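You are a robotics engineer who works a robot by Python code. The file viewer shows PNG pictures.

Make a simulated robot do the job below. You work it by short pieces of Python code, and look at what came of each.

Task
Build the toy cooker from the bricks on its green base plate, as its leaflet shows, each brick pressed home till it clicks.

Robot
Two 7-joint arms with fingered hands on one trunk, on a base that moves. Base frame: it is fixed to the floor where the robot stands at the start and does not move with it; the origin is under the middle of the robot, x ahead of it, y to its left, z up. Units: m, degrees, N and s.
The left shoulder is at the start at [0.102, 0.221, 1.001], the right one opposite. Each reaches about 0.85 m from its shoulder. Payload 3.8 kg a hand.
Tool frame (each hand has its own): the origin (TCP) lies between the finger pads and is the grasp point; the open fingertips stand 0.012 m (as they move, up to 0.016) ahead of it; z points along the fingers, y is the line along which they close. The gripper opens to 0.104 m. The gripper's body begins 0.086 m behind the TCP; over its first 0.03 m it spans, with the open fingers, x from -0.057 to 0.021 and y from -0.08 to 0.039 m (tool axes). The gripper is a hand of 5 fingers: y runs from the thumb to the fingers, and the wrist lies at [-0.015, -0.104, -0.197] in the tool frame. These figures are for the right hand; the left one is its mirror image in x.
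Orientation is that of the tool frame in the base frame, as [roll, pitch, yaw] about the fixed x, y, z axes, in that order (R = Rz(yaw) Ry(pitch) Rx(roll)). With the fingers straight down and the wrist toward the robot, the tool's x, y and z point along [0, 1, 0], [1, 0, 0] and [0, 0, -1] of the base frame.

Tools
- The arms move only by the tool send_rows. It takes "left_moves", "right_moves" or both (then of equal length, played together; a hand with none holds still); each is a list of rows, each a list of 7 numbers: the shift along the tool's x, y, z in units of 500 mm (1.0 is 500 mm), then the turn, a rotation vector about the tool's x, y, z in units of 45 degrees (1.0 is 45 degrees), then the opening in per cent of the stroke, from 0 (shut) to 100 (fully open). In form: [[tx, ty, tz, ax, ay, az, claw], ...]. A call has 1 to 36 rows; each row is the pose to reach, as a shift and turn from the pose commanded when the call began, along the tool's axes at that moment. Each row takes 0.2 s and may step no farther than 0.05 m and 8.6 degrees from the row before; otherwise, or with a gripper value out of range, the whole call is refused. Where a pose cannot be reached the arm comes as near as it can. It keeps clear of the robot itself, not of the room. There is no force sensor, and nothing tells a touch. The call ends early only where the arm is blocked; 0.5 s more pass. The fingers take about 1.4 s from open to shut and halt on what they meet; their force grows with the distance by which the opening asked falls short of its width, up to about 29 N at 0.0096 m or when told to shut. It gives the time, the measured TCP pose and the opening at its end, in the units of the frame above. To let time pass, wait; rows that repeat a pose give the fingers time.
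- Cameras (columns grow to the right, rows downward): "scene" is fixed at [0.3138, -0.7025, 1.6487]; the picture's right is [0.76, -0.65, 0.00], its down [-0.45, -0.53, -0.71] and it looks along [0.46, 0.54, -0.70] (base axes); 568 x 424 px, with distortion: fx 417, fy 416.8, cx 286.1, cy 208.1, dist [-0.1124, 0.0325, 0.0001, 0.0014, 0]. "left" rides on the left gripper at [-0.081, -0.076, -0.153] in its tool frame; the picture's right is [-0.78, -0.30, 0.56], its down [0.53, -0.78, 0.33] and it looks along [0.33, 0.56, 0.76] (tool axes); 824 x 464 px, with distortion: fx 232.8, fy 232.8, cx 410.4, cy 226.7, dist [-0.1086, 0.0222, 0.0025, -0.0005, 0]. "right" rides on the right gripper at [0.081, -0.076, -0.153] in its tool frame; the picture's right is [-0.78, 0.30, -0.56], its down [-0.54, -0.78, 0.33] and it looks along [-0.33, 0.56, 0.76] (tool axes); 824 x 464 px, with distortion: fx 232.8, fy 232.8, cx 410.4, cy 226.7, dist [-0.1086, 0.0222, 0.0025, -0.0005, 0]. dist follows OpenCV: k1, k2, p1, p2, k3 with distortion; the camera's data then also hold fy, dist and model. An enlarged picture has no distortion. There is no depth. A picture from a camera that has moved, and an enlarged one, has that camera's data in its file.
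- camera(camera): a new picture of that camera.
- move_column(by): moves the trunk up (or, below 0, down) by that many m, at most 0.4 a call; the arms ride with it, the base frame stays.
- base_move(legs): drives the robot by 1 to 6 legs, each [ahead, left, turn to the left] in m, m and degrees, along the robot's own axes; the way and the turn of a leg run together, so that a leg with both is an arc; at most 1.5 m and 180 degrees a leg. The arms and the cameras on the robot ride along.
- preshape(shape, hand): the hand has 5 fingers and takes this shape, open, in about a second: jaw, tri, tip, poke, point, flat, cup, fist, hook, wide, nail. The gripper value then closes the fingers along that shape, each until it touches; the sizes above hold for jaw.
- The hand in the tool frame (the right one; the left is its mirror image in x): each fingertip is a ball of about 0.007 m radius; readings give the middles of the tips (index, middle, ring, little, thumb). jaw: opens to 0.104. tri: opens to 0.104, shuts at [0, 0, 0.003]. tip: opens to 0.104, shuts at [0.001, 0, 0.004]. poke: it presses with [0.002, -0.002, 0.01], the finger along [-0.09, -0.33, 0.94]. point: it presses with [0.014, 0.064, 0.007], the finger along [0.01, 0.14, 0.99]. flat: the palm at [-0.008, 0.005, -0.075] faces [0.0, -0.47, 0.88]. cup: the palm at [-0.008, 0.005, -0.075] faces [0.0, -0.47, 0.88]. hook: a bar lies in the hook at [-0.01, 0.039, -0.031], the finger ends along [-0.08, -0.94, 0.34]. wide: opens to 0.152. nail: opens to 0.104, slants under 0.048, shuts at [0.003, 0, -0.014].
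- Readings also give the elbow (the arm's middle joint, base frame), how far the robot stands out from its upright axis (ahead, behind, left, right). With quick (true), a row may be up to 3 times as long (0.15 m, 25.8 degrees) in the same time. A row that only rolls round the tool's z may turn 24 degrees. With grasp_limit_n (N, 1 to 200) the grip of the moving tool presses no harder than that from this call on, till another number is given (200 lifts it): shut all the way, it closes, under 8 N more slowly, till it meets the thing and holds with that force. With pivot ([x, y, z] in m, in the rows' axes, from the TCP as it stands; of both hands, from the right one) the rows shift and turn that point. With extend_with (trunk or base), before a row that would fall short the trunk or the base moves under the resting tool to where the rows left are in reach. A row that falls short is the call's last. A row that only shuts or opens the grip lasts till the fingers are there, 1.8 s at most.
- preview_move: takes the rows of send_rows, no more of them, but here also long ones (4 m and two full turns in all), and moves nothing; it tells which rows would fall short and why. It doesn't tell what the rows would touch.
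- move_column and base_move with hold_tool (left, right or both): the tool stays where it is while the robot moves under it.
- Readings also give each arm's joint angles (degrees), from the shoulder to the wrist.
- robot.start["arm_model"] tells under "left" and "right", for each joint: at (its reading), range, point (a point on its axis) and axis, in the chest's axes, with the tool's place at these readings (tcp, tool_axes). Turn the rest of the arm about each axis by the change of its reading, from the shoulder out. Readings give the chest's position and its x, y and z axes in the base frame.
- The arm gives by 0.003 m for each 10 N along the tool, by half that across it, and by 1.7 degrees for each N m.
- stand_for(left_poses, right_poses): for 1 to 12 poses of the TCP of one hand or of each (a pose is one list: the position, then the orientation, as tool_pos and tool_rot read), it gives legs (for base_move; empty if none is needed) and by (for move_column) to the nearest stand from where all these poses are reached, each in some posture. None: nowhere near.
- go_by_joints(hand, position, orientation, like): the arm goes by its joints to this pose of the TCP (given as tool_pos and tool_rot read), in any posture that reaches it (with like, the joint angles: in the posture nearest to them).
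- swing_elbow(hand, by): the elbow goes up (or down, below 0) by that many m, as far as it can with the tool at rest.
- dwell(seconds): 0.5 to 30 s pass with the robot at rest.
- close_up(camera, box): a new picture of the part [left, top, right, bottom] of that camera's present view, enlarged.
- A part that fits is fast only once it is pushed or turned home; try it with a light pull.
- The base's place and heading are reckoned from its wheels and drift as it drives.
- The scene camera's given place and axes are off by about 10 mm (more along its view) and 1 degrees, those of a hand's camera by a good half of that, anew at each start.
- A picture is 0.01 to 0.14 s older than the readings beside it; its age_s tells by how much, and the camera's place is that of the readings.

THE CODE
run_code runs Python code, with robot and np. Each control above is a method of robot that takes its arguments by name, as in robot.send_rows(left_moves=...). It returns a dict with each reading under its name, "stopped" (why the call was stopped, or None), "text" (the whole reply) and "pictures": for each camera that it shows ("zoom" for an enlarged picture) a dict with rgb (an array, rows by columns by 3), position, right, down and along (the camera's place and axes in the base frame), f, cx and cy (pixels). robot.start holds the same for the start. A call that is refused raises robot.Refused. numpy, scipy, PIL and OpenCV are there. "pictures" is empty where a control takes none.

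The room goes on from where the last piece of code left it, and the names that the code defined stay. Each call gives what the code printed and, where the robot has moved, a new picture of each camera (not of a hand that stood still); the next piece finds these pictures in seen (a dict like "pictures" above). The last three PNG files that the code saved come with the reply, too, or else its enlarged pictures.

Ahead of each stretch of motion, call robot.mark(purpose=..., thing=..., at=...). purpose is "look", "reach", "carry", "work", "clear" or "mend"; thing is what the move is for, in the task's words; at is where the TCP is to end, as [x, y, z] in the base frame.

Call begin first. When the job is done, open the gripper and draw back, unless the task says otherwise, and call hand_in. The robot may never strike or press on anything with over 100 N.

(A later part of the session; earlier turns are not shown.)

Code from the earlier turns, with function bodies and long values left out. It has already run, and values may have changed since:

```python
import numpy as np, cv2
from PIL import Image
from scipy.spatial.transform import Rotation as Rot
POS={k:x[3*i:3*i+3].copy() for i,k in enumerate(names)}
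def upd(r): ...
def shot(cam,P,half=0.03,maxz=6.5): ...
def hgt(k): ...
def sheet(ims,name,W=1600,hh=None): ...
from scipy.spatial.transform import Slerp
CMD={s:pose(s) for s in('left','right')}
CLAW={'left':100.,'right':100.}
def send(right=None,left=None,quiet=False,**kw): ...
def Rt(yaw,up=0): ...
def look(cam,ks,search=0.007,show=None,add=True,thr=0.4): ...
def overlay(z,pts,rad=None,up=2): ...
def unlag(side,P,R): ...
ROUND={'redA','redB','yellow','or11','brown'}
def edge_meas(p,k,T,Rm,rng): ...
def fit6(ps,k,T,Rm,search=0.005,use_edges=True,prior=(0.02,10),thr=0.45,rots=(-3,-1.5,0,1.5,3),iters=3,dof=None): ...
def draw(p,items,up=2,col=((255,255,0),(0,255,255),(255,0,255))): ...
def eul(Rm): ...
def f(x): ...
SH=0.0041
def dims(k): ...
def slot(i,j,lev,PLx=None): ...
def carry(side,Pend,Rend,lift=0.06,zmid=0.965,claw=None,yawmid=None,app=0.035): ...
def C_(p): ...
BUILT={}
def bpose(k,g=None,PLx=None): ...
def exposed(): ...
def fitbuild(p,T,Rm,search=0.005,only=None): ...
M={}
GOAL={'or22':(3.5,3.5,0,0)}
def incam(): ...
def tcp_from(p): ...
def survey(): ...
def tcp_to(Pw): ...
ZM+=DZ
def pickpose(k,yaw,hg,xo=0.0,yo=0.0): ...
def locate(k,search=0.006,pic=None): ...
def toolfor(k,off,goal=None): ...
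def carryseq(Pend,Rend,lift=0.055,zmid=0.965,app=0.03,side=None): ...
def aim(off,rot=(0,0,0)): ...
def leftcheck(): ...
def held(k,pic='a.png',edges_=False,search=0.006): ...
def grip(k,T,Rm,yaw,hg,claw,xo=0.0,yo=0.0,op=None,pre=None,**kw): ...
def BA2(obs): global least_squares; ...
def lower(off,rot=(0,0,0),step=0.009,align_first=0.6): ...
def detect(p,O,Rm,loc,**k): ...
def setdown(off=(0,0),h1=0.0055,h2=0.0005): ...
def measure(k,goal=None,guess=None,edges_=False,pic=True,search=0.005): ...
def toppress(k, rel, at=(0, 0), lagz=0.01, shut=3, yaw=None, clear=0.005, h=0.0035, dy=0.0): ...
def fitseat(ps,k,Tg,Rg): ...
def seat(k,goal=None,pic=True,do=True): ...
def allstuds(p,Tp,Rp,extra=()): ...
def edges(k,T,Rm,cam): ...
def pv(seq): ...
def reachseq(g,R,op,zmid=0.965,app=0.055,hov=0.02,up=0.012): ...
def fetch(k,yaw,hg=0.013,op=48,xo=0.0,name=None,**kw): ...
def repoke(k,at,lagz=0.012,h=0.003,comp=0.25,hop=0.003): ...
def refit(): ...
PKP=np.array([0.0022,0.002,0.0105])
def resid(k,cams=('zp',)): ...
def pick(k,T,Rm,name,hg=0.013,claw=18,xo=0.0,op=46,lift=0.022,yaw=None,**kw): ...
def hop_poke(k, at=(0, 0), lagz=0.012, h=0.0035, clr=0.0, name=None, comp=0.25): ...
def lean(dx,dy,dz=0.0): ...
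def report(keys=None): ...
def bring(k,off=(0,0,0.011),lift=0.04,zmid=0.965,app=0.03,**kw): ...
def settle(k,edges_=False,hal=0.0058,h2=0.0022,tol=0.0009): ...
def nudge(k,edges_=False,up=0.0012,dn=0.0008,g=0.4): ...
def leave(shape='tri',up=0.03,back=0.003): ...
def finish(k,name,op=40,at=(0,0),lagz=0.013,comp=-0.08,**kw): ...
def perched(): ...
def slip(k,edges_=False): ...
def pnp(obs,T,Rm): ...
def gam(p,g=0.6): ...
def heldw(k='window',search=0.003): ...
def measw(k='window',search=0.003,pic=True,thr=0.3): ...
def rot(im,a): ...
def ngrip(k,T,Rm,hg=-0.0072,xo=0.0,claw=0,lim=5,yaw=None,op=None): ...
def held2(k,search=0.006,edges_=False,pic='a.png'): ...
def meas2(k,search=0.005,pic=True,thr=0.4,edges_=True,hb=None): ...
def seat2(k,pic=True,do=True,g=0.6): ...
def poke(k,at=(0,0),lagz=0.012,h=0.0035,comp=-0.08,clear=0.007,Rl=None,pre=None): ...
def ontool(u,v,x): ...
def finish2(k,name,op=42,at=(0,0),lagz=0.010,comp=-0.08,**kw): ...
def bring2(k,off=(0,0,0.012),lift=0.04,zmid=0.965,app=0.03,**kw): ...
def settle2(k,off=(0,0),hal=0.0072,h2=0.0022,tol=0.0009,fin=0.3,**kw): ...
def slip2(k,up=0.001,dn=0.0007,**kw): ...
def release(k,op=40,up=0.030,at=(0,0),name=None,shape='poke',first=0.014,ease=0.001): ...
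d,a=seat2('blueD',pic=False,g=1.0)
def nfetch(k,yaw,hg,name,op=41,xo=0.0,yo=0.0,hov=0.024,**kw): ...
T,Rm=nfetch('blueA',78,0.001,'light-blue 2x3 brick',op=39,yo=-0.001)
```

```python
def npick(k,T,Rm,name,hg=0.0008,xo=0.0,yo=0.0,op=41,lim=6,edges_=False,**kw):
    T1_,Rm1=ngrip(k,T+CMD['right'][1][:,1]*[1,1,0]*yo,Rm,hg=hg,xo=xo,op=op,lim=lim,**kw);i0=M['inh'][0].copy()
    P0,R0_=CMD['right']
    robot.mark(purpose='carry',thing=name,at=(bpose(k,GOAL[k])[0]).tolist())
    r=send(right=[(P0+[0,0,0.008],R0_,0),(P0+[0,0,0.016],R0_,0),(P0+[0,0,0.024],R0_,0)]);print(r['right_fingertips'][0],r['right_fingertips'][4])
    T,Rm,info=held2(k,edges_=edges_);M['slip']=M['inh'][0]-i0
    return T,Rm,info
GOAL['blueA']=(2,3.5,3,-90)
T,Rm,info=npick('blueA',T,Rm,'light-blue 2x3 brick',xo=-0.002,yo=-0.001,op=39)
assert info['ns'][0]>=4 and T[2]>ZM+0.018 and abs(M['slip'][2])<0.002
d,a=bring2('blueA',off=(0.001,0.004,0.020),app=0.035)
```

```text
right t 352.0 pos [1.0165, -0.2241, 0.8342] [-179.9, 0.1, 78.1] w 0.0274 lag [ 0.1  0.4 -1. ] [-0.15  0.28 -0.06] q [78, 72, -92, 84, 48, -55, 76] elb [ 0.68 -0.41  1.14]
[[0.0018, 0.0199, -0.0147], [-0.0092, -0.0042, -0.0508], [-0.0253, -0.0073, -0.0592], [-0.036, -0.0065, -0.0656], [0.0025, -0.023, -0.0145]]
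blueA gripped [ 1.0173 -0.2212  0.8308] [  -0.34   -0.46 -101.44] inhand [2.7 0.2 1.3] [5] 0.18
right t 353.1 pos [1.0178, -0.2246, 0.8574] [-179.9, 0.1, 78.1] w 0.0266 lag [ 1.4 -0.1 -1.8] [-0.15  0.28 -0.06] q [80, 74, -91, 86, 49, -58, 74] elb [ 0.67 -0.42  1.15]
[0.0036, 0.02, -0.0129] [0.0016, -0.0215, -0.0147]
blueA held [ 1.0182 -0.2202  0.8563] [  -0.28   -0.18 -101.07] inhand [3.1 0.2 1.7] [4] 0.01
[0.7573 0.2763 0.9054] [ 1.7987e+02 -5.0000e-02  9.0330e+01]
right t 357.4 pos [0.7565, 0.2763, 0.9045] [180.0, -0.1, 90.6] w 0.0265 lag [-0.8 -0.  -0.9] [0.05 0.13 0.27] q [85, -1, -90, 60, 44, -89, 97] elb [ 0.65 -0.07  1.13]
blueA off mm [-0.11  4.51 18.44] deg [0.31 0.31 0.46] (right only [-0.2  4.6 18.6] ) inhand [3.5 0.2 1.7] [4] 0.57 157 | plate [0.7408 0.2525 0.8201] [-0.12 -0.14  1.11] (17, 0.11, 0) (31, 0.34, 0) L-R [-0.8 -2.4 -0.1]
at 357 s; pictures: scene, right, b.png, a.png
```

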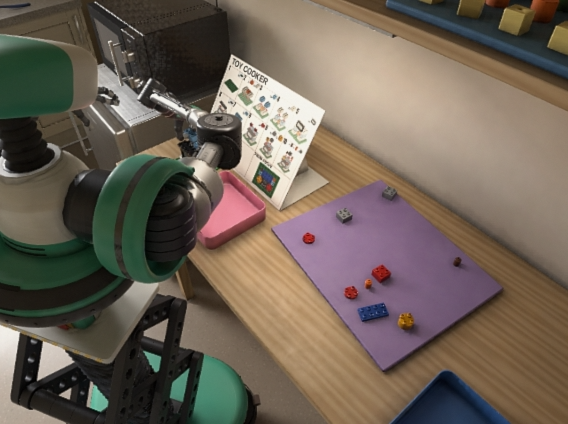

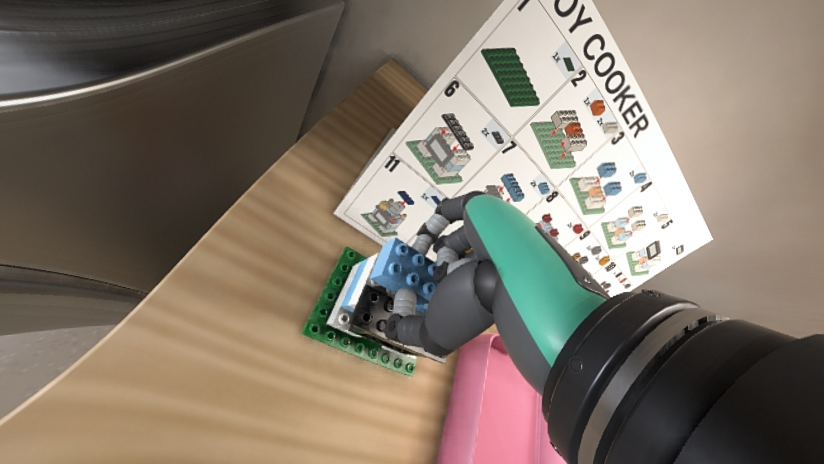

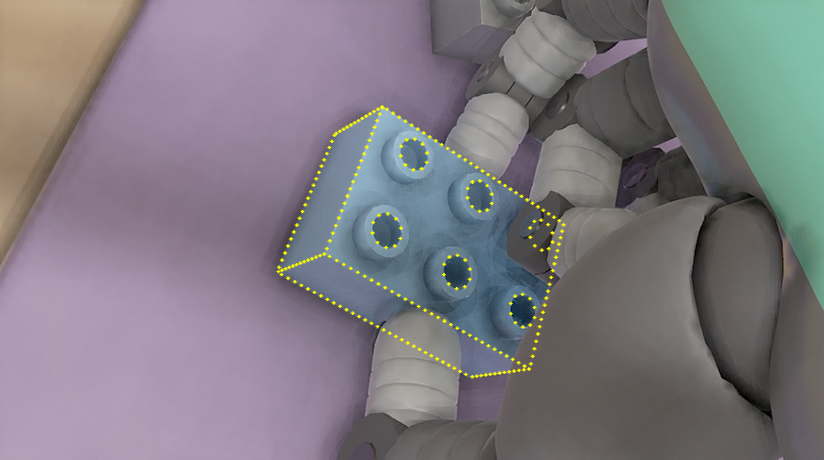

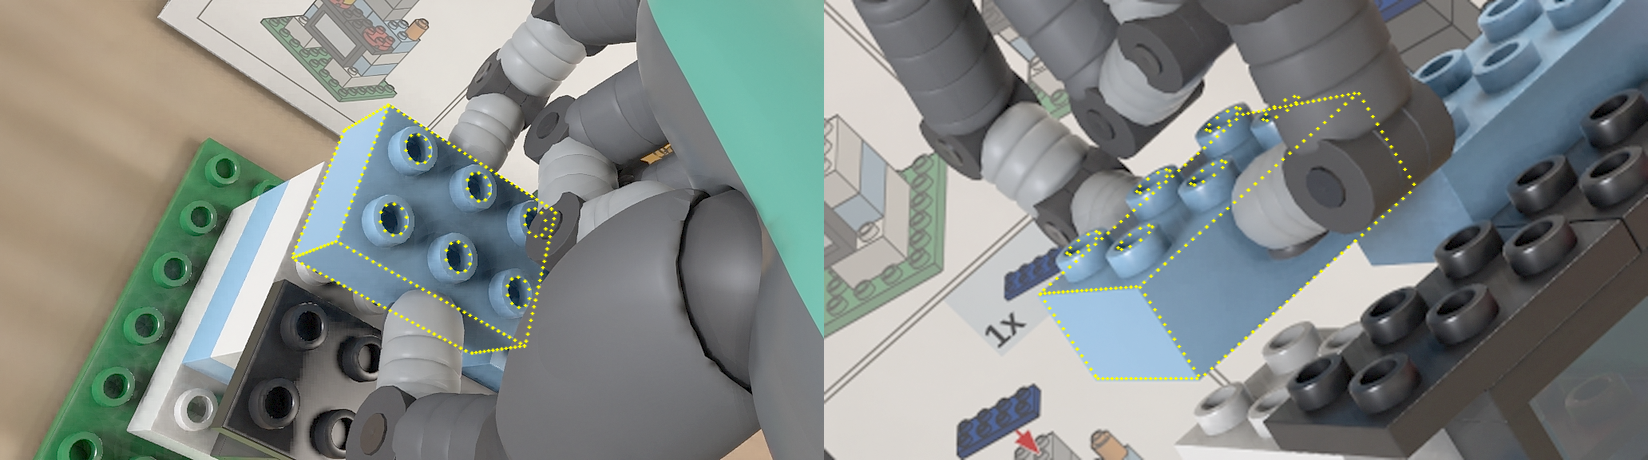

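```python
d,a=settle2('blueA',off=(0.0006,0.0007))
```

```text
blueA off mm [1.55 0.35 7.26] deg [ 0.04 -0.08 -0.02] (right only [1.5 0.4 7.5] ) inhand [3.6 0.2 1.6] [4] 0.53 134 | plate [0.7399 0.2523 0.819 ] [ 0.03 -0.07  1.18] (17, 0.13, 0) (29, 0.34, 1) L-R [ 0.  -2.4  0.9]
blueA off mm [1.65 0.5  7.64] deg [ 0.07 -0.3   0.  ] (right only [1.5 0.6 7.9] ) inhand [3.6 0.3 1.7] [4] 0.58 138 | plate [0.7398 0.2523 0.819 ] [ 0.04 -0.    1.19] (17, 0.1, 0) (30, 0.38, 1) L-R [ 0.1 -2.4  1. ]
right t 359.0 pos [0.7564, 0.2729, 0.889] [179.6, 0.3, 89.9] w 0.0266 lag [0.8 0.4 0.4] [-0.06 -0.15 -0.07] q [84, -1, -91, 60, 42, -88, 98] elb [ 0.65 -0.07  1.13]
blueA off mm [0.12 0.8  3.53] deg [ 0.49 -0.12  0.02] (right only [-0.3  1.1  4. ] ) inhand [3.6 0.3 1.3] [4] 0.51 117 | plate [0.741  0.2511 0.8198] [ 0.02 -0.1   1.06] (17, 0.11, 0) (26, 0.38, 1) L-R [-1.  -1.1  0.2]
at 359 s; pictures: scene, right, a.png
```

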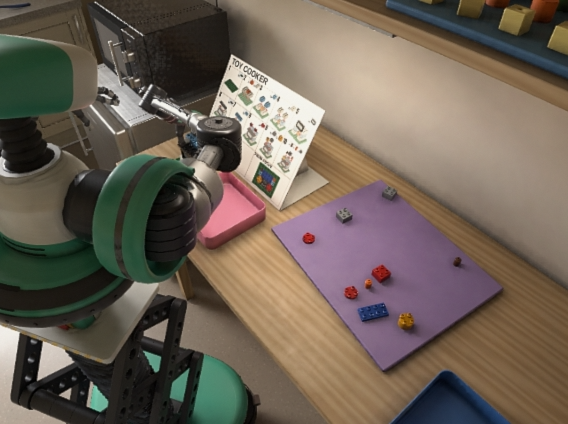

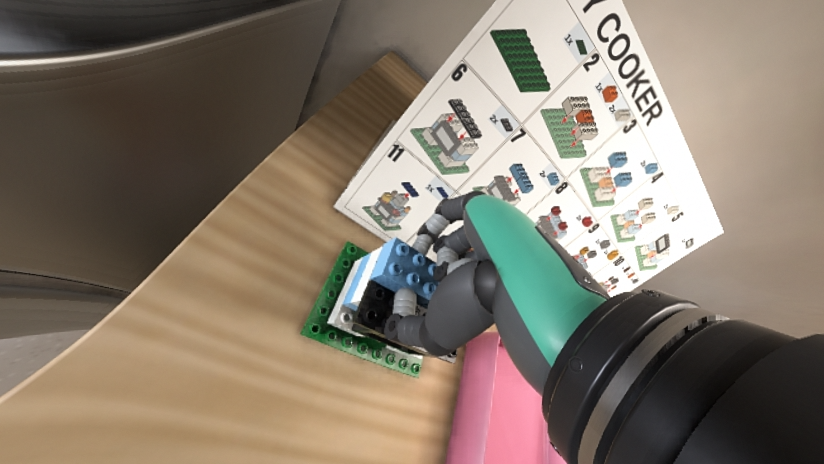

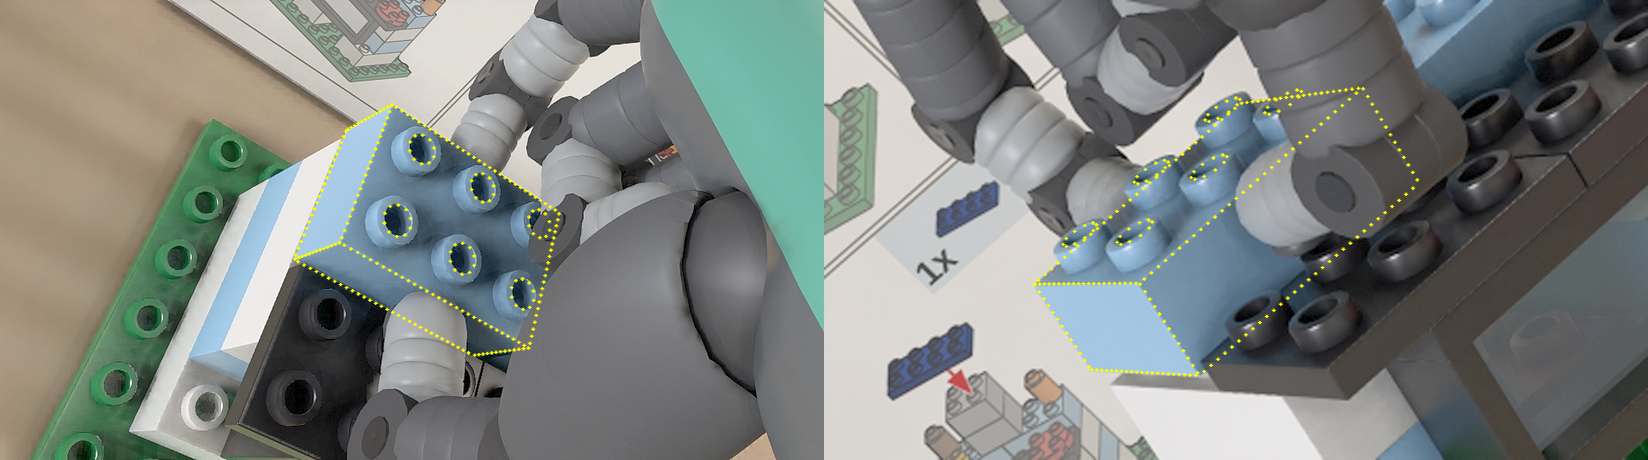

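```python
a=M['a'];h=M['d'][2];c=CLAW['right']
P1,R1=aim([0.0003,-0.0004,h+0.0008],rot=a*.6);P2_,R2_=aim([0.0003,-0.0004,h-0.0006],rot=a*.6)
send(right=[(P1,R1,c),(P2_,R2_,c)]);d,a=meas2('blueA')
```

```text
right t 359.7 pos [0.7559, 0.2705, 0.8889] [179.7, 0.5, 90.0] w 0.0265 lag [ 0.1 -0.8  0.8] [-0.07 -0.1   0.04] q [84, -1, -90, 60, 43, -89, 98] elb [ 0.65 -0.07  1.13]
blueA off mm [0.04 0.38 3.52] deg [ 1.7   0.46 -0.52] (right only [-0.1  0.6  3.7] ) inhand [4.1 0.4 0.8] [4] 0.54 121 | plate [0.7406 0.252  0.8202] [ 0.09 -0.07  1.05] (17, 0.13, 0) (27, 0.28, 1) L-R [-0.5 -2.1 -0.3]
at 360 s; pictures: scene, a.png
```

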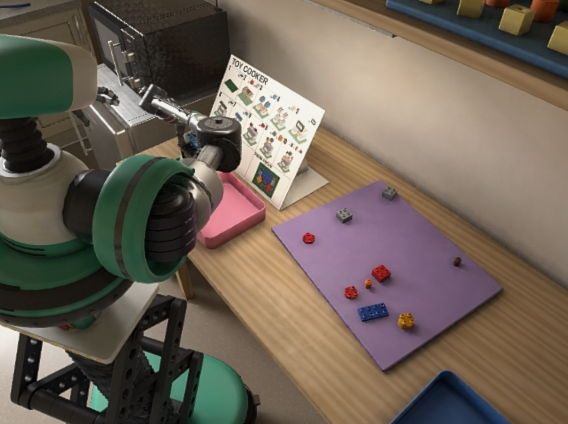

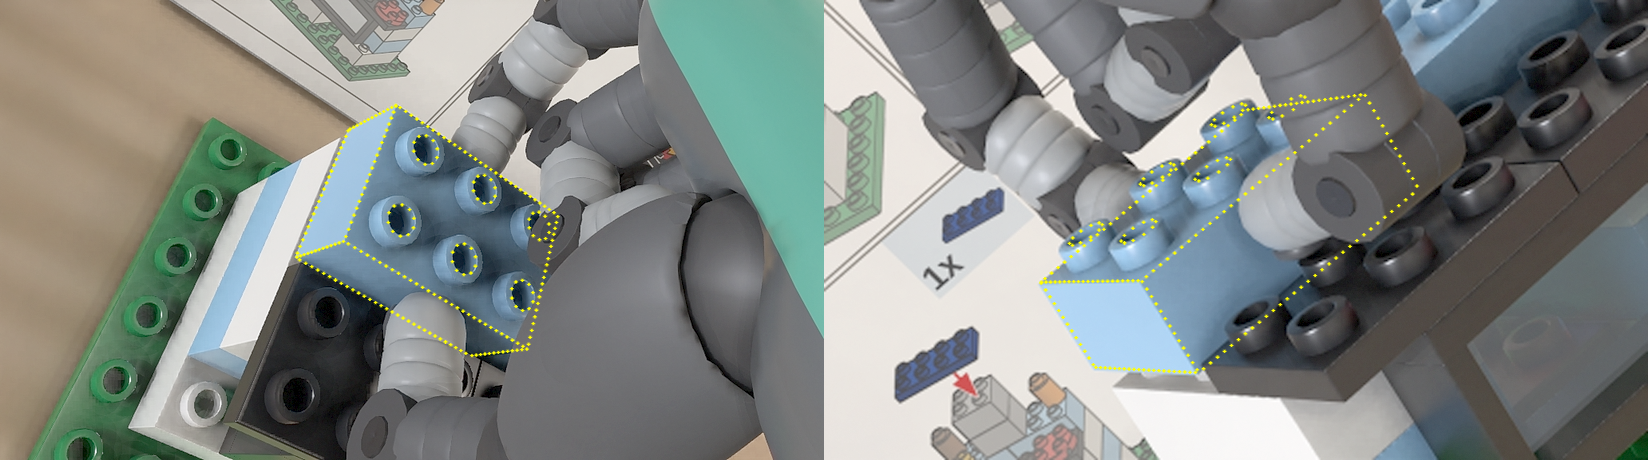

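```python
a=M['a'];h=M['d'][2];c=CLAW['right']
P2_,R2_=aim([0.0002,-0.0002,h-0.0002],rot=(-0.6,0.2,-0.1))
send(right=[(P2_,R2_,c)]);d,a=meas2('blueA')
```

```text
right t 360.1 pos [0.7569, 0.2704, 0.8873] [179.6, 2.6, 90.3] w 0.0265 lag [ 0.9 -0.4 -0.7] [ 0.13  0.1  -0.08] q [84, -2, -91, 58, 43, -89, 96] elb [ 0.65 -0.06  1.13]
blueA off mm [ 0.32 -0.48  2.65] deg [ 1.16 -0.38  0.1 ] (right only [-0.1 -0.2  3.1] ) inhand [4.4 0.6 0.9] [4] 0.38 126 | plate [0.7403 0.2522 0.8194] [-0.04  0.08  1.1 ] (16, 0.11, 0) (25, 0.34, 1) L-R [-0.8 -2.2  0.5]
at 360 s; pictures: scene, a.png
```

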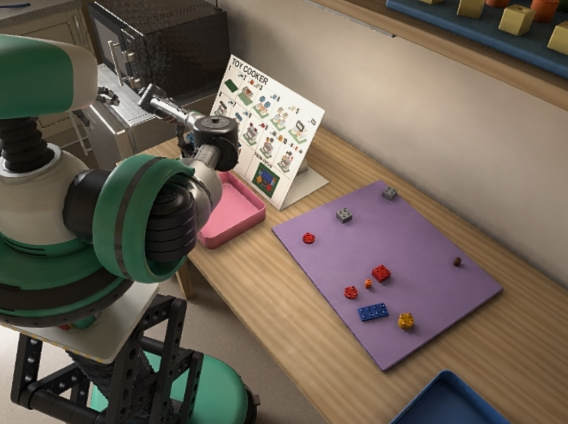

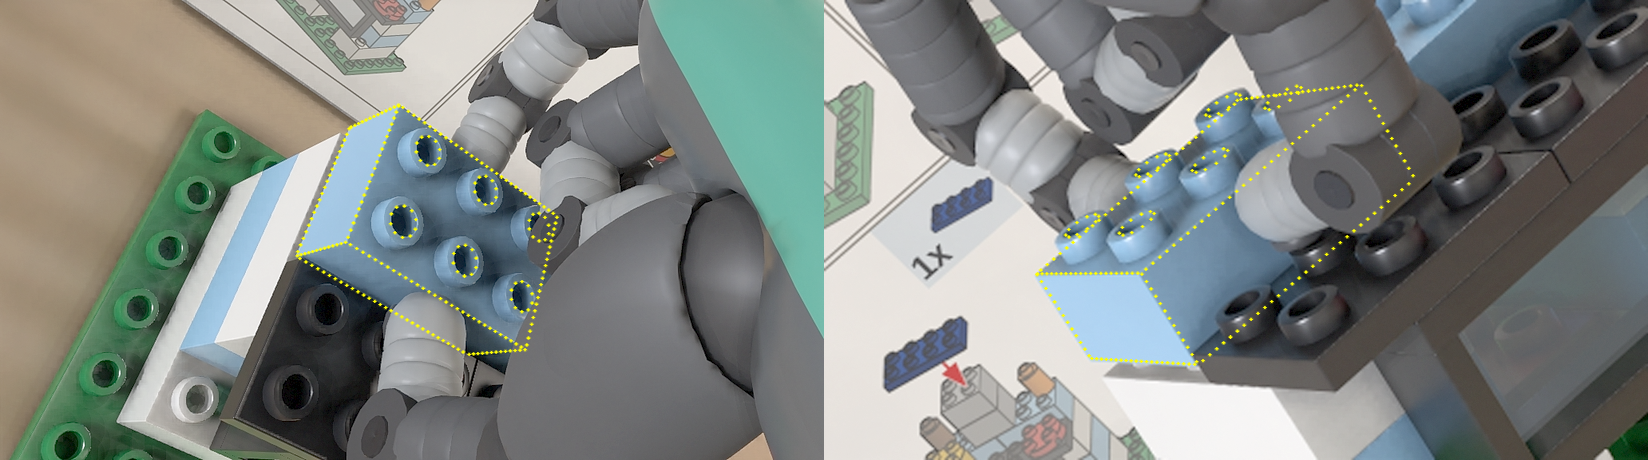

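```python
d,a=finish2('blueA','light-blue 2x3 brick',at=(0,0.008),up=0.04,op=41,lagz=0.011,ease=0.0012)
```

```text
right t 362.5 pos [0.7553, 0.2807, 0.9286] [-180.0, 0.1, 90.5] w 0.0421 lag [ 1.2 -0.7 -1. ] [-0.1  -0.    0.12] q [87, -2, -87, 60, 44, -91, 95] elb [ 0.65 -0.07  1.14]
blueA SEAT off mm [ 0.15 -0.37  2.85] deg [ 0.95 -0.17 -0.  ] [2, 2] 144 tcp-slot [-1.2  5.2 44.1] plate [0.7404 0.2507 0.8197] [ 0.09 -0.11  1.15] (20, 0.15, 0) (32, 0.37, 0) L-R [-0.8 -0.7  0.3]
right t 365.4 pos [0.7565, 0.2825, 0.9115] [179.6, -0.4, 90.4] w 0.0002 lag [2.3 0.4 7.3] [ 0.4  -0.4   0.02] q [86, -2, -90, 58, 44, -89, 96] elb [ 0.65 -0.06  1.14]
[0.0027, -0.0035, 0.0019]
blueA SEAT off mm [ 0.23 -0.42 -0.4 ] deg [ 0.02 -0.28  0.1 ] [2, 1] 119 tcp-slot [ 0.3  5.7 28.4] plate [0.7405 0.2526 0.8197] [-0.03 -0.1   1.21] (21, 0.13, 0) (33, 0.36, 1) L-R [-0.6 -2.5  0.8]
at 365 s; pictures: scene, right, a.png
```

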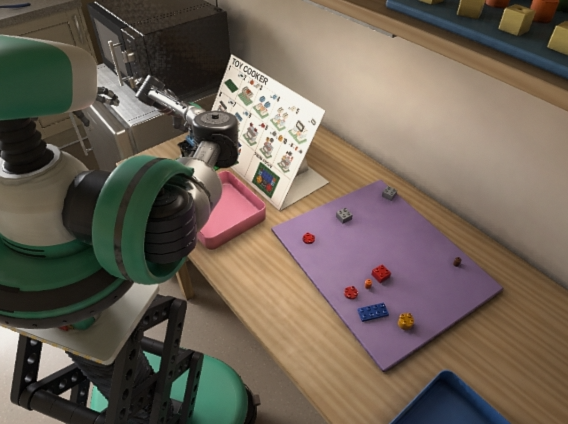

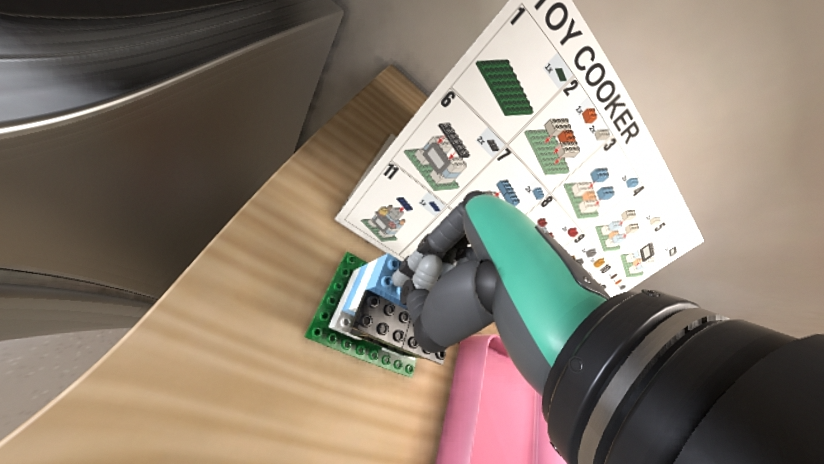

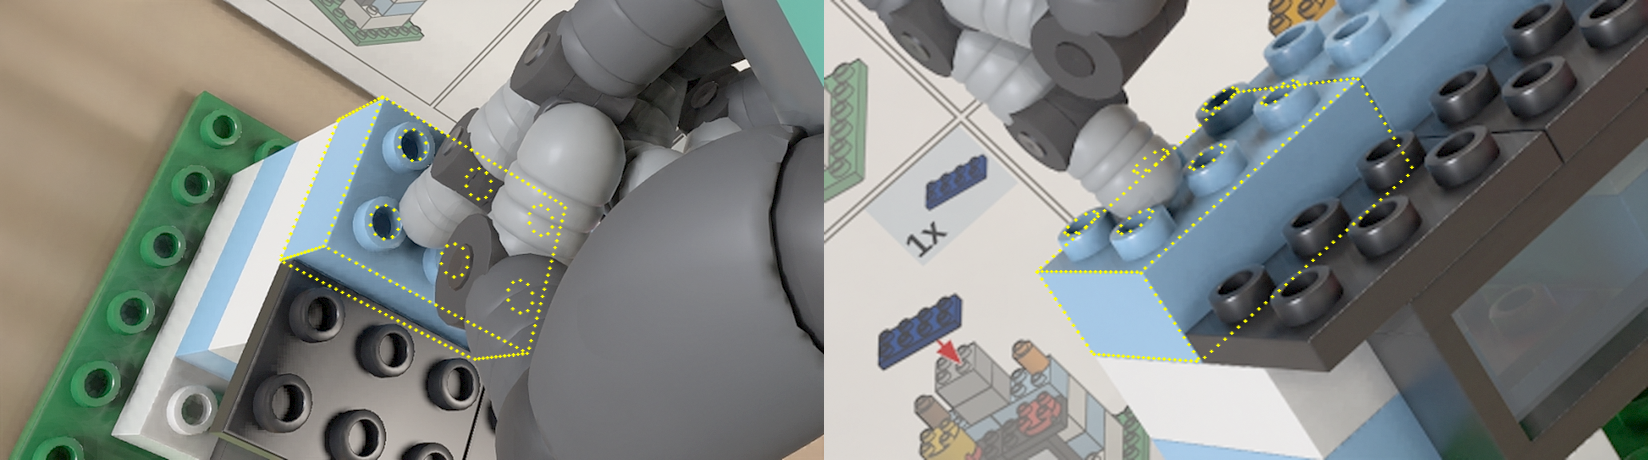

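```python
leave(shape='nail',back=0.002)
d,a=seat2('blueA',pic=False,g=1.0)
BUILT['blueA']=GOAL['blueA'];report(['blueD','blueA'])
assert abs(d[2])<0.0005 and max(abs(a[:2]))<1.0
sheet([draw(M['zb'],[('blueA',M['Tg'],M['Rg'])],1),draw(M['zl2'],[('blueA',M['Tg'],M['Rg'])],1)],'b.png',W=1700)
print(POS['redA'],POS['redB'],dims('redA'),ROUND)
T,Rm=nfetch('redA',105,-0.007,'red round plate',op=41,hov=0.022)
zb=gam(shot('right',M['tcp'][0]+[0,0,0.012],0.05));Image.fromarray(draw(zb,[('redA',T,Rm)],2)).save('a.png')
```

```text
blueA SEAT off mm [ 0.22 -0.4  -0.36] deg [-0.14 -0.49 -0.11] [6, 6] 161 tcp-slot [-3.4  6.9 60.4] plate [0.7406 0.2509 0.8206] [ 0.05 -0.09  1.15] (17, 0.11, 0) (31, 0.28, 1) L-R [-0.7 -0.  -1.4]
plate [0.7405 0.2509 0.8205] [ 0.18 -0.06  1.14] (24, 0.22, 0) (37, 0.29, 0) L-R [-0.6 -0.1 -1.4]
zp blueD [[-0.1, 0.0], [-0.1, 0.0]]
zp blueA [[0.0, 0.0], [0.1, -0.0], [0.1, -0.1], [0.1, -0.0], [0.1, 0.1], [0.1, 0.0]]
zl blueD [[-0.1, -0.1], [-0.1, -0.1], [-0.0, 0.0], [-0.2, -0.1], [-0.2, -0.1]]
zl blueA [[-0.1, -0.2], [-0.0, -0.2], [-0.1, -0.3], [-0.1, -0.3], [-0.1, -0.2]]
[ 7.96888936e-01 -2.07499948e-01  2.84869168e+02] [  0.76178245  -0.39237987 -20.78199868] (0.0313, 0.0313, 0.0064) {'redA', 'redB', 'brown', 'or11', 'yellow'}
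right t 370.9 pos [0.7973, -0.208, 0.8447] [-179.7, 0.2, 104.8] w 0.0439 lag [ 0.4 -0.5 -2.2] [-0.27  0.24 -0.2 ] q [70, 101, -96, 133, 31, -49, 78] elb [ 0.57 -0.51  1.19]
plate by left cam [0.7398 0.2508 0.8192] [0.02 0.   1.2 ] (38, 0.39, 1)
redA at [ 0.7967 -0.2074  0.8313] [-1.00e-02  1.00e-02 -7.51e+01] vs [ 7.969000e-01 -2.075000e-01  2.848692e+02] [4] 0.02 tcp-cmd [ 1.   0.5 -1.8]
at 371 s; pictures: scene, right, b.png, a.png
```

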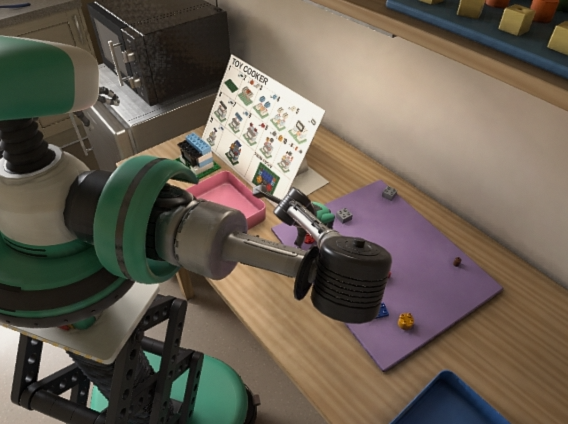

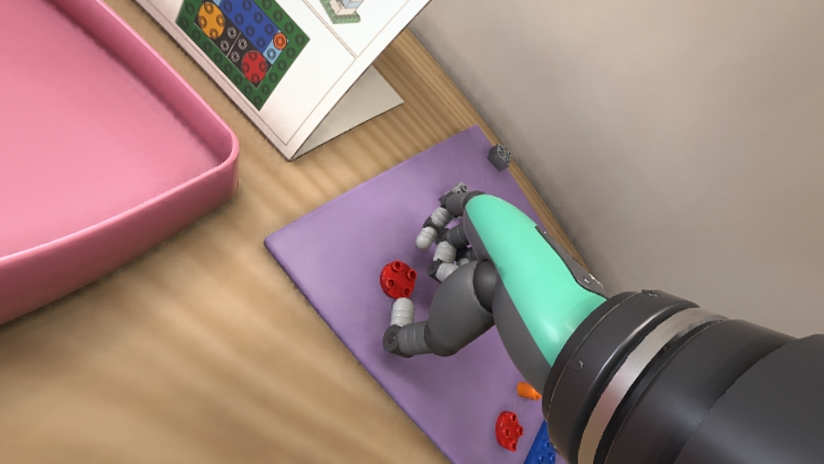

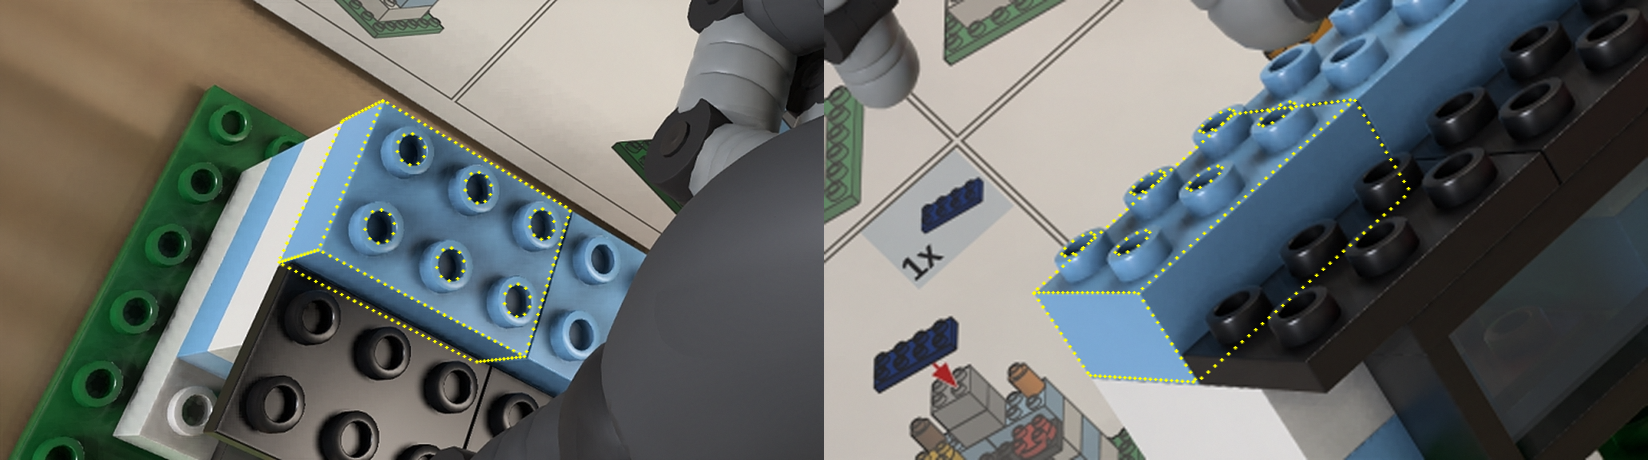

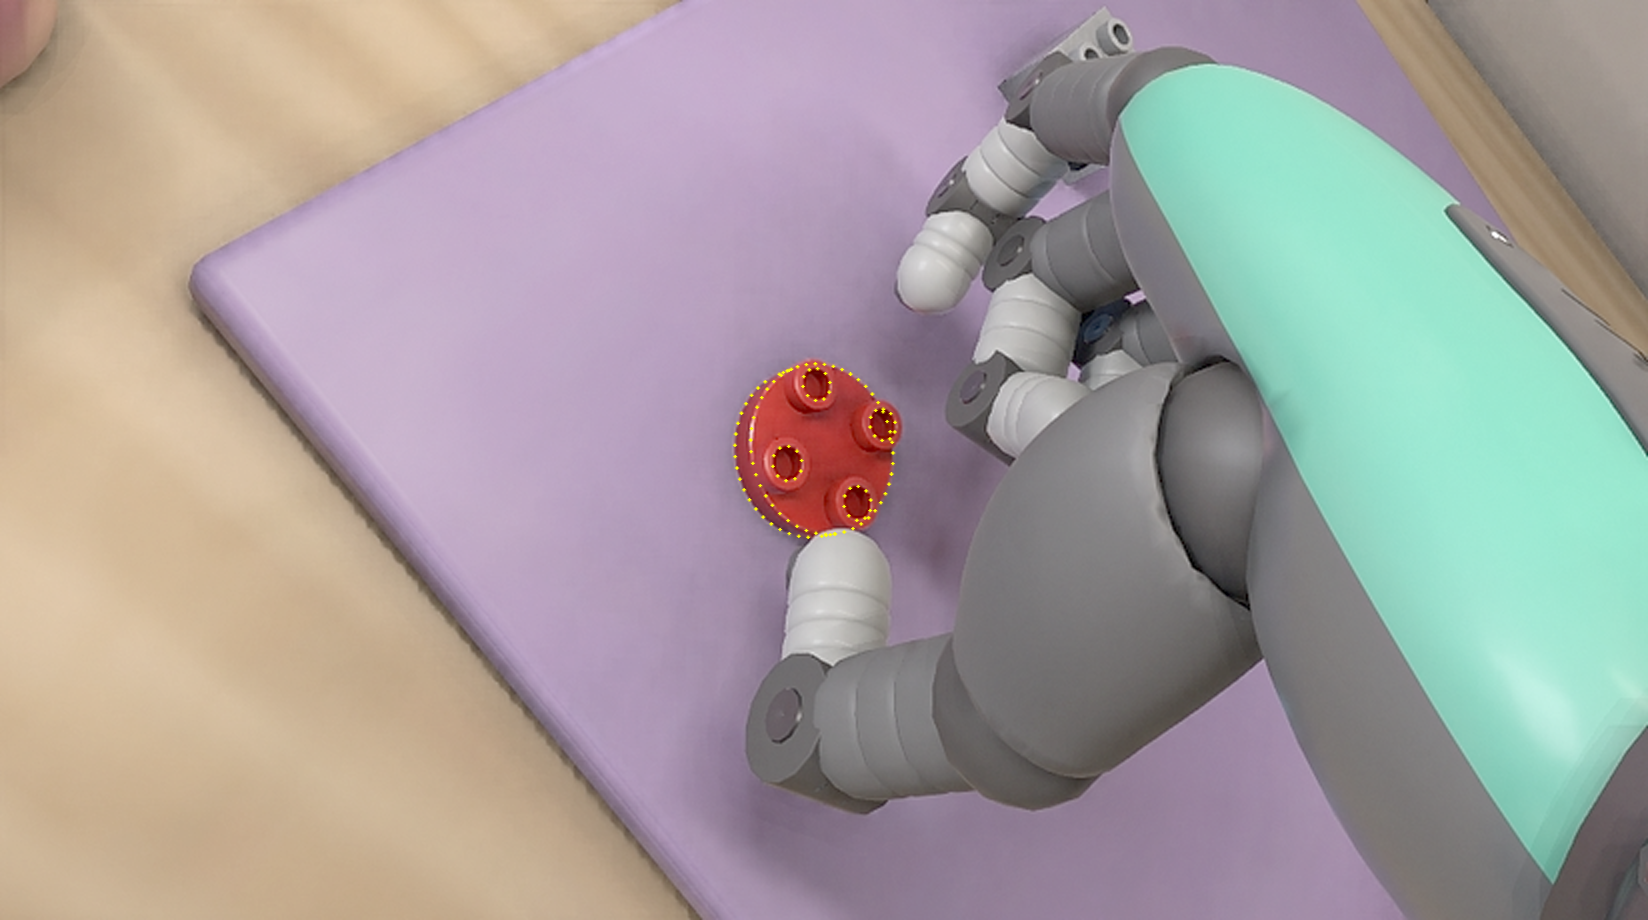

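```python
P,R=M['tcp'];q=C_(zb)
print('IP',ontool(785,715,0.0105),'rim',ontool(748,745,0.0105),ontool(770,780,0.0105),ontool(765,680,0.0105),'ball',ontool(840,580,0.001))
GOAL['redA']=(1.5,1.5,3+1/3,0)
T,Rm,info=npick('redA',T,Rm,'red round plate',hg=-0.0068,xo=-0.0007,op=40,lim=5)
print(M['slip'],eul(toolfor('redA',[0,0,0.02])[1]))
```

```text
IP [ 10.5 -51.6 -28.4] rim [ 10.5 -55.6 -21.4] [ 10.5 -59.3 -29.8] [ 10.5 -47.3 -20. ] ball [  1.  -28.7 -14.9]
right t 373.0 pos [0.7976, -0.2091, 0.8251] [179.8, -0.2, 105.4] w 0.0293 lag [ 1.5  0.4 -1.2] [0.07 0.1  0.28] q [68, 100, -98, 132, 26, -47, 82] elb [ 0.58 -0.51  1.19]
[[0.0034, 0.0196, -0.0143], [-0.0087, -0.0044, -0.0495], [-0.0255, -0.0072, -0.0572], [-0.0364, -0.0077, -0.063], [0.0026, -0.0229, -0.0157]]
redA gripped [ 0.7955 -0.2083  0.8311] [ -0.11   0.17 -75.85] inhand [ 2.  -0.6 -6.6] [3] 0.0
right t 374.0 pos [0.7972, -0.2112, 0.8496] [179.8, -0.2, 105.4] w 0.0264 lag [ 1.1 -1.7 -0.7] [0.07 0.1  0.28] q [74, 102, -100, 134, 30, -49, 77] elb [ 0.57 -0.52  1.2 ]
[0.0034, 0.0196, -0.0143] [0.0026, -0.0222, -0.0148]
redA held [ 0.796  -0.2073  0.8524] [ -2.34  -3.06 -76.6 ] inhand [ 1.9  0.3 -3.5] [4] 0.03
[-9.50134968e-05  9.43271603e-04  3.16716619e-03] [ 177.53   -3.14 -176.83]
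at 374 s; pictures: scene, right, b.png, a.png
```

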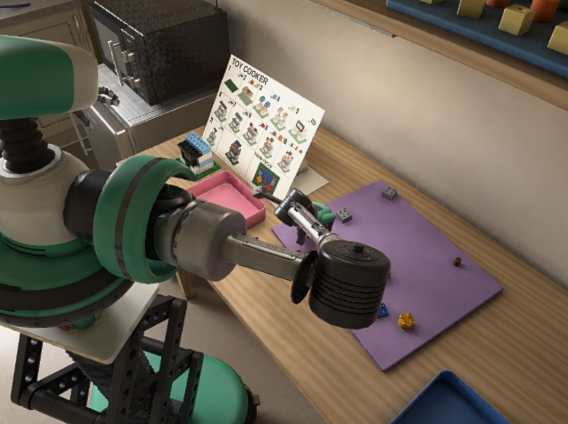

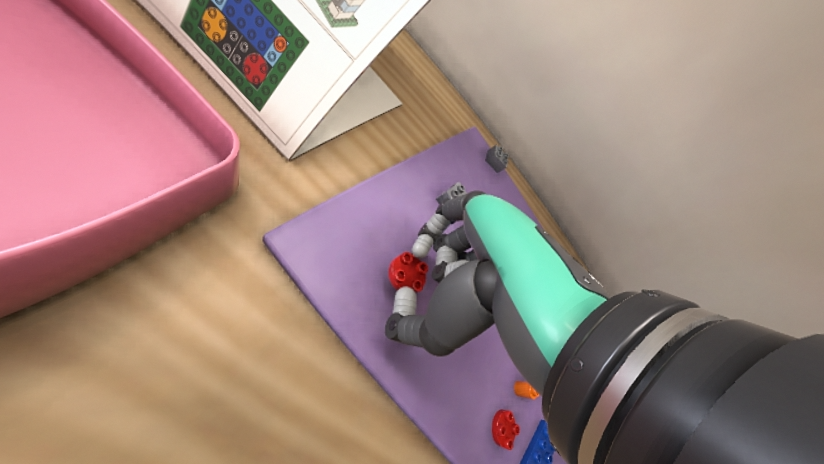

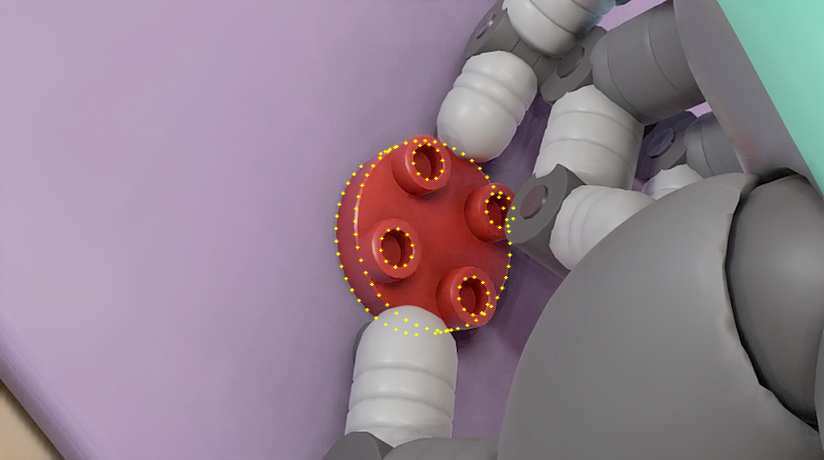

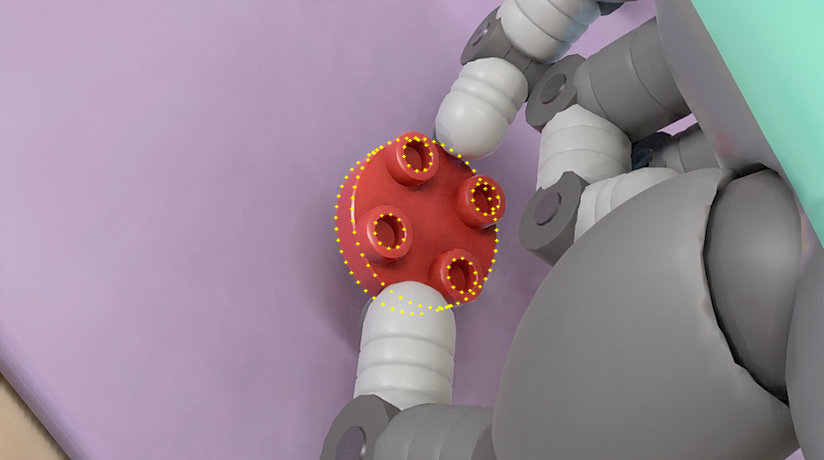

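```python
d,a=bring2('redA',off=(-0.003,0,0.014),app=0.032,edges_=False)
```

```text
[0.7227 0.2824 0.9005] [ 177.53   -3.14 -176.83]
right t 377.9 pos [0.7239, 0.283, 0.8979] [177.7, -3.1, -176.8] w 0.0253 lag [ 1.2  0.6 -2.6] [-0.17 -0.04  0.04] q [80, 18, -82, 70, 85, -49, -11] elb [ 0.7  -0.15  1.11]
redA off mm [-1.75 -0.63 10.92] deg [-1.27 -3.29  0.58] (right only [-2.1 -0.9 11.2] ) inhand [ 1.7  0.2 -2.9] [3, 4] 0.29 0 | plate [0.7406 0.2511 0.8198] [-0.01 -0.05  0.96] (24, 0.21, 0) (27, 0.33, 0) L-R [-0.7 -0.3 -0.5]
at 378 s; pictures: scene, right, a.png
```

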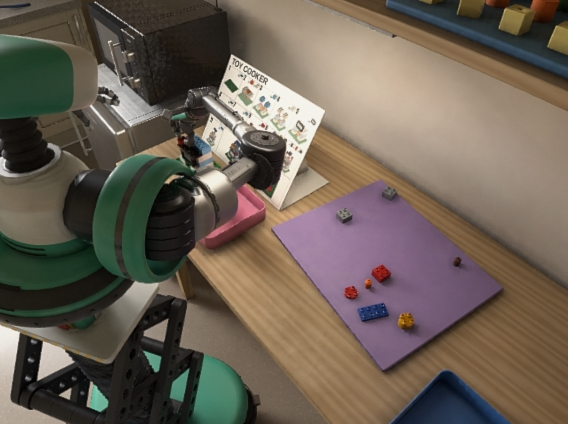

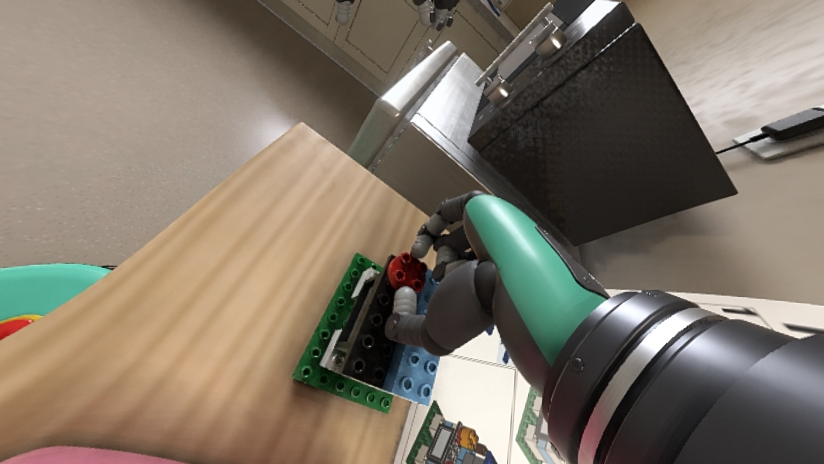

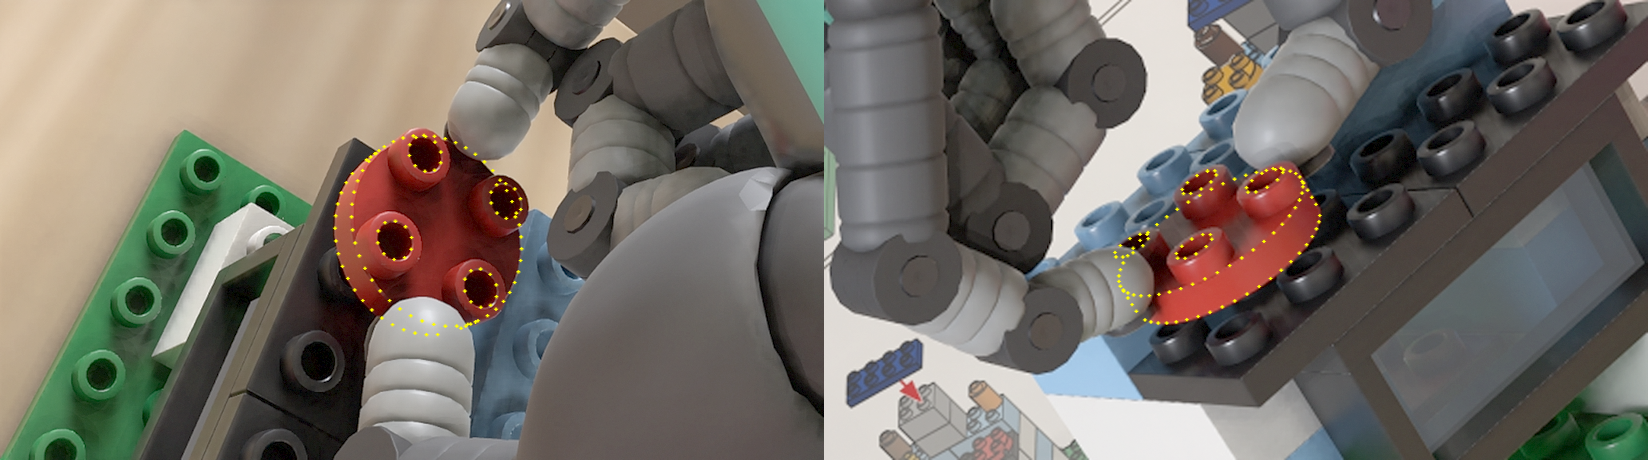

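```python
d,a=settle2('redA',off=(-0.0003,0),hal=0.0064,edges_=False)
```

```text
redA off mm [-0.15 -0.79  7.31] deg [ 2.32 -0.66  0.22] (right only [-0.3 -0.9  7.2] ) inhand [ 1.9  0.1 -3.4] [3, 4] 0.28 0 | plate [0.7407 0.2512 0.8203] [-0.   -0.07  1.1 ] (23, 0.23, 0) (24, 0.33, 0) L-R [-0.8 -0.4 -0.9]
right t 379.2 pos [0.7246, 0.2848, 0.8912] [177.2, -5.8, -177.3] w 0.0261 lag [0.6 1.  0.4] [ 0.03 -0.18  0.07] q [78, 17, -81, 67, 87, -49, -13] elb [ 0.7  -0.15  1.1 ]
redA off mm [ 0.12 -0.13  3.34] deg [ 2.08 -0.66 -0.16] (right only [ 0.1 -0.   3.2] ) inhand [ 2.8  0.  -3.3] [4, 4] 0.47 0 | plate [0.7386 0.2508 0.8192] [-0.04 -0.2   1.38] (24, 0.24, 0) (28, 0.44, 3) L-R [0.4 0.8 0.1]
at 379 s; pictures: scene, right, a.png
```

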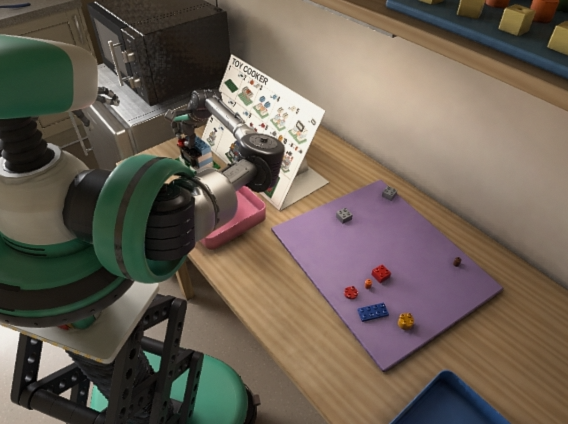

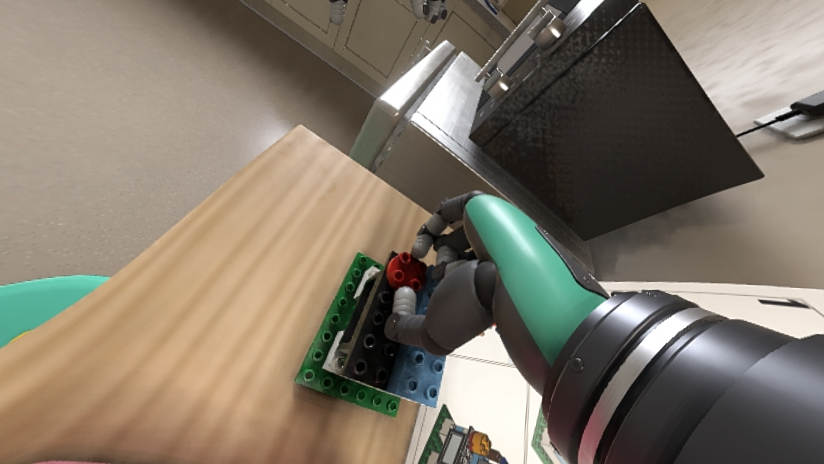

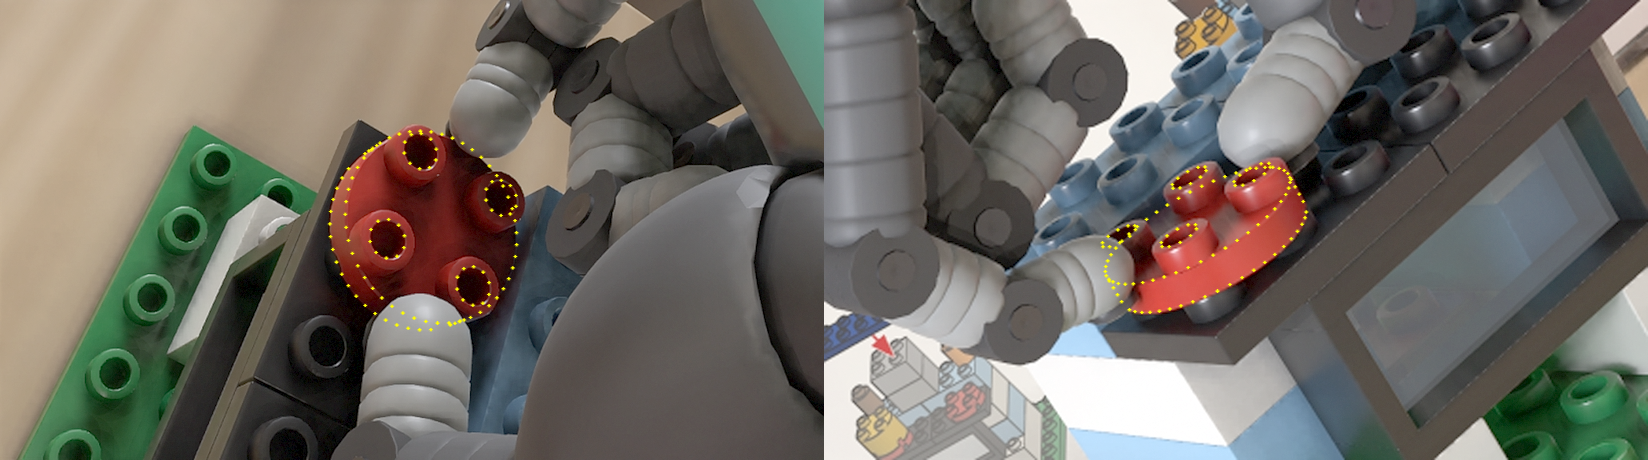

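```python
d,a=finish2('redA','red round plate',up=0.035,op=40,lagz=0.0105,ease=0.0012)
```

```text
right t 381.4 pos [0.7238, 0.282, 0.9228] [179.9, -0.3, -177.5] w 0.0415 lag [ 0.1  0.2 -3. ] [ 0.09  0.3  -0.13] q [83, 17, -82, 72, 82, -53, -6] elb [ 0.7  -0.15  1.13]
redA SEAT off mm [ 0.17 -0.37  3.26] deg [ 1.75 -0.9  -0.74] [2, 4] 29 tcp-slot [ 2.4 -2.4 33.4] plate [0.7392 0.2532 0.8192] [ 0.06 -0.06  1.21] (29, 0.25, 0) (31, 0.26, 1) L-R [-0.1 -1.3 -0.1]
right t 384.3 pos [0.7255, 0.2851, 0.9068] [179.3, -0.2, -177.5] w 0.0 lag [2.  1.9 8. ] [ 0.69  0.23 -0.13] q [81, 16, -83, 70, 81, -51, -7] elb [ 0.7  -0.15  1.12]
[0.0032, -0.0025, 0.0018]
redA SEAT off mm [ 0.01 -0.51 -0.5 ] deg [-0.93  0.7  -1.04] [2, 1] 41 tcp-slot [ 2.   0.1 15.9] plate [0.7389 0.2512 0.8192] [-0.04 -0.04  1.08] (27, 0.19, 1) (29, 0.3, 0) L-R [0.  0.3 0.8]
at 384 s; pictures: scene, right, a.png
```

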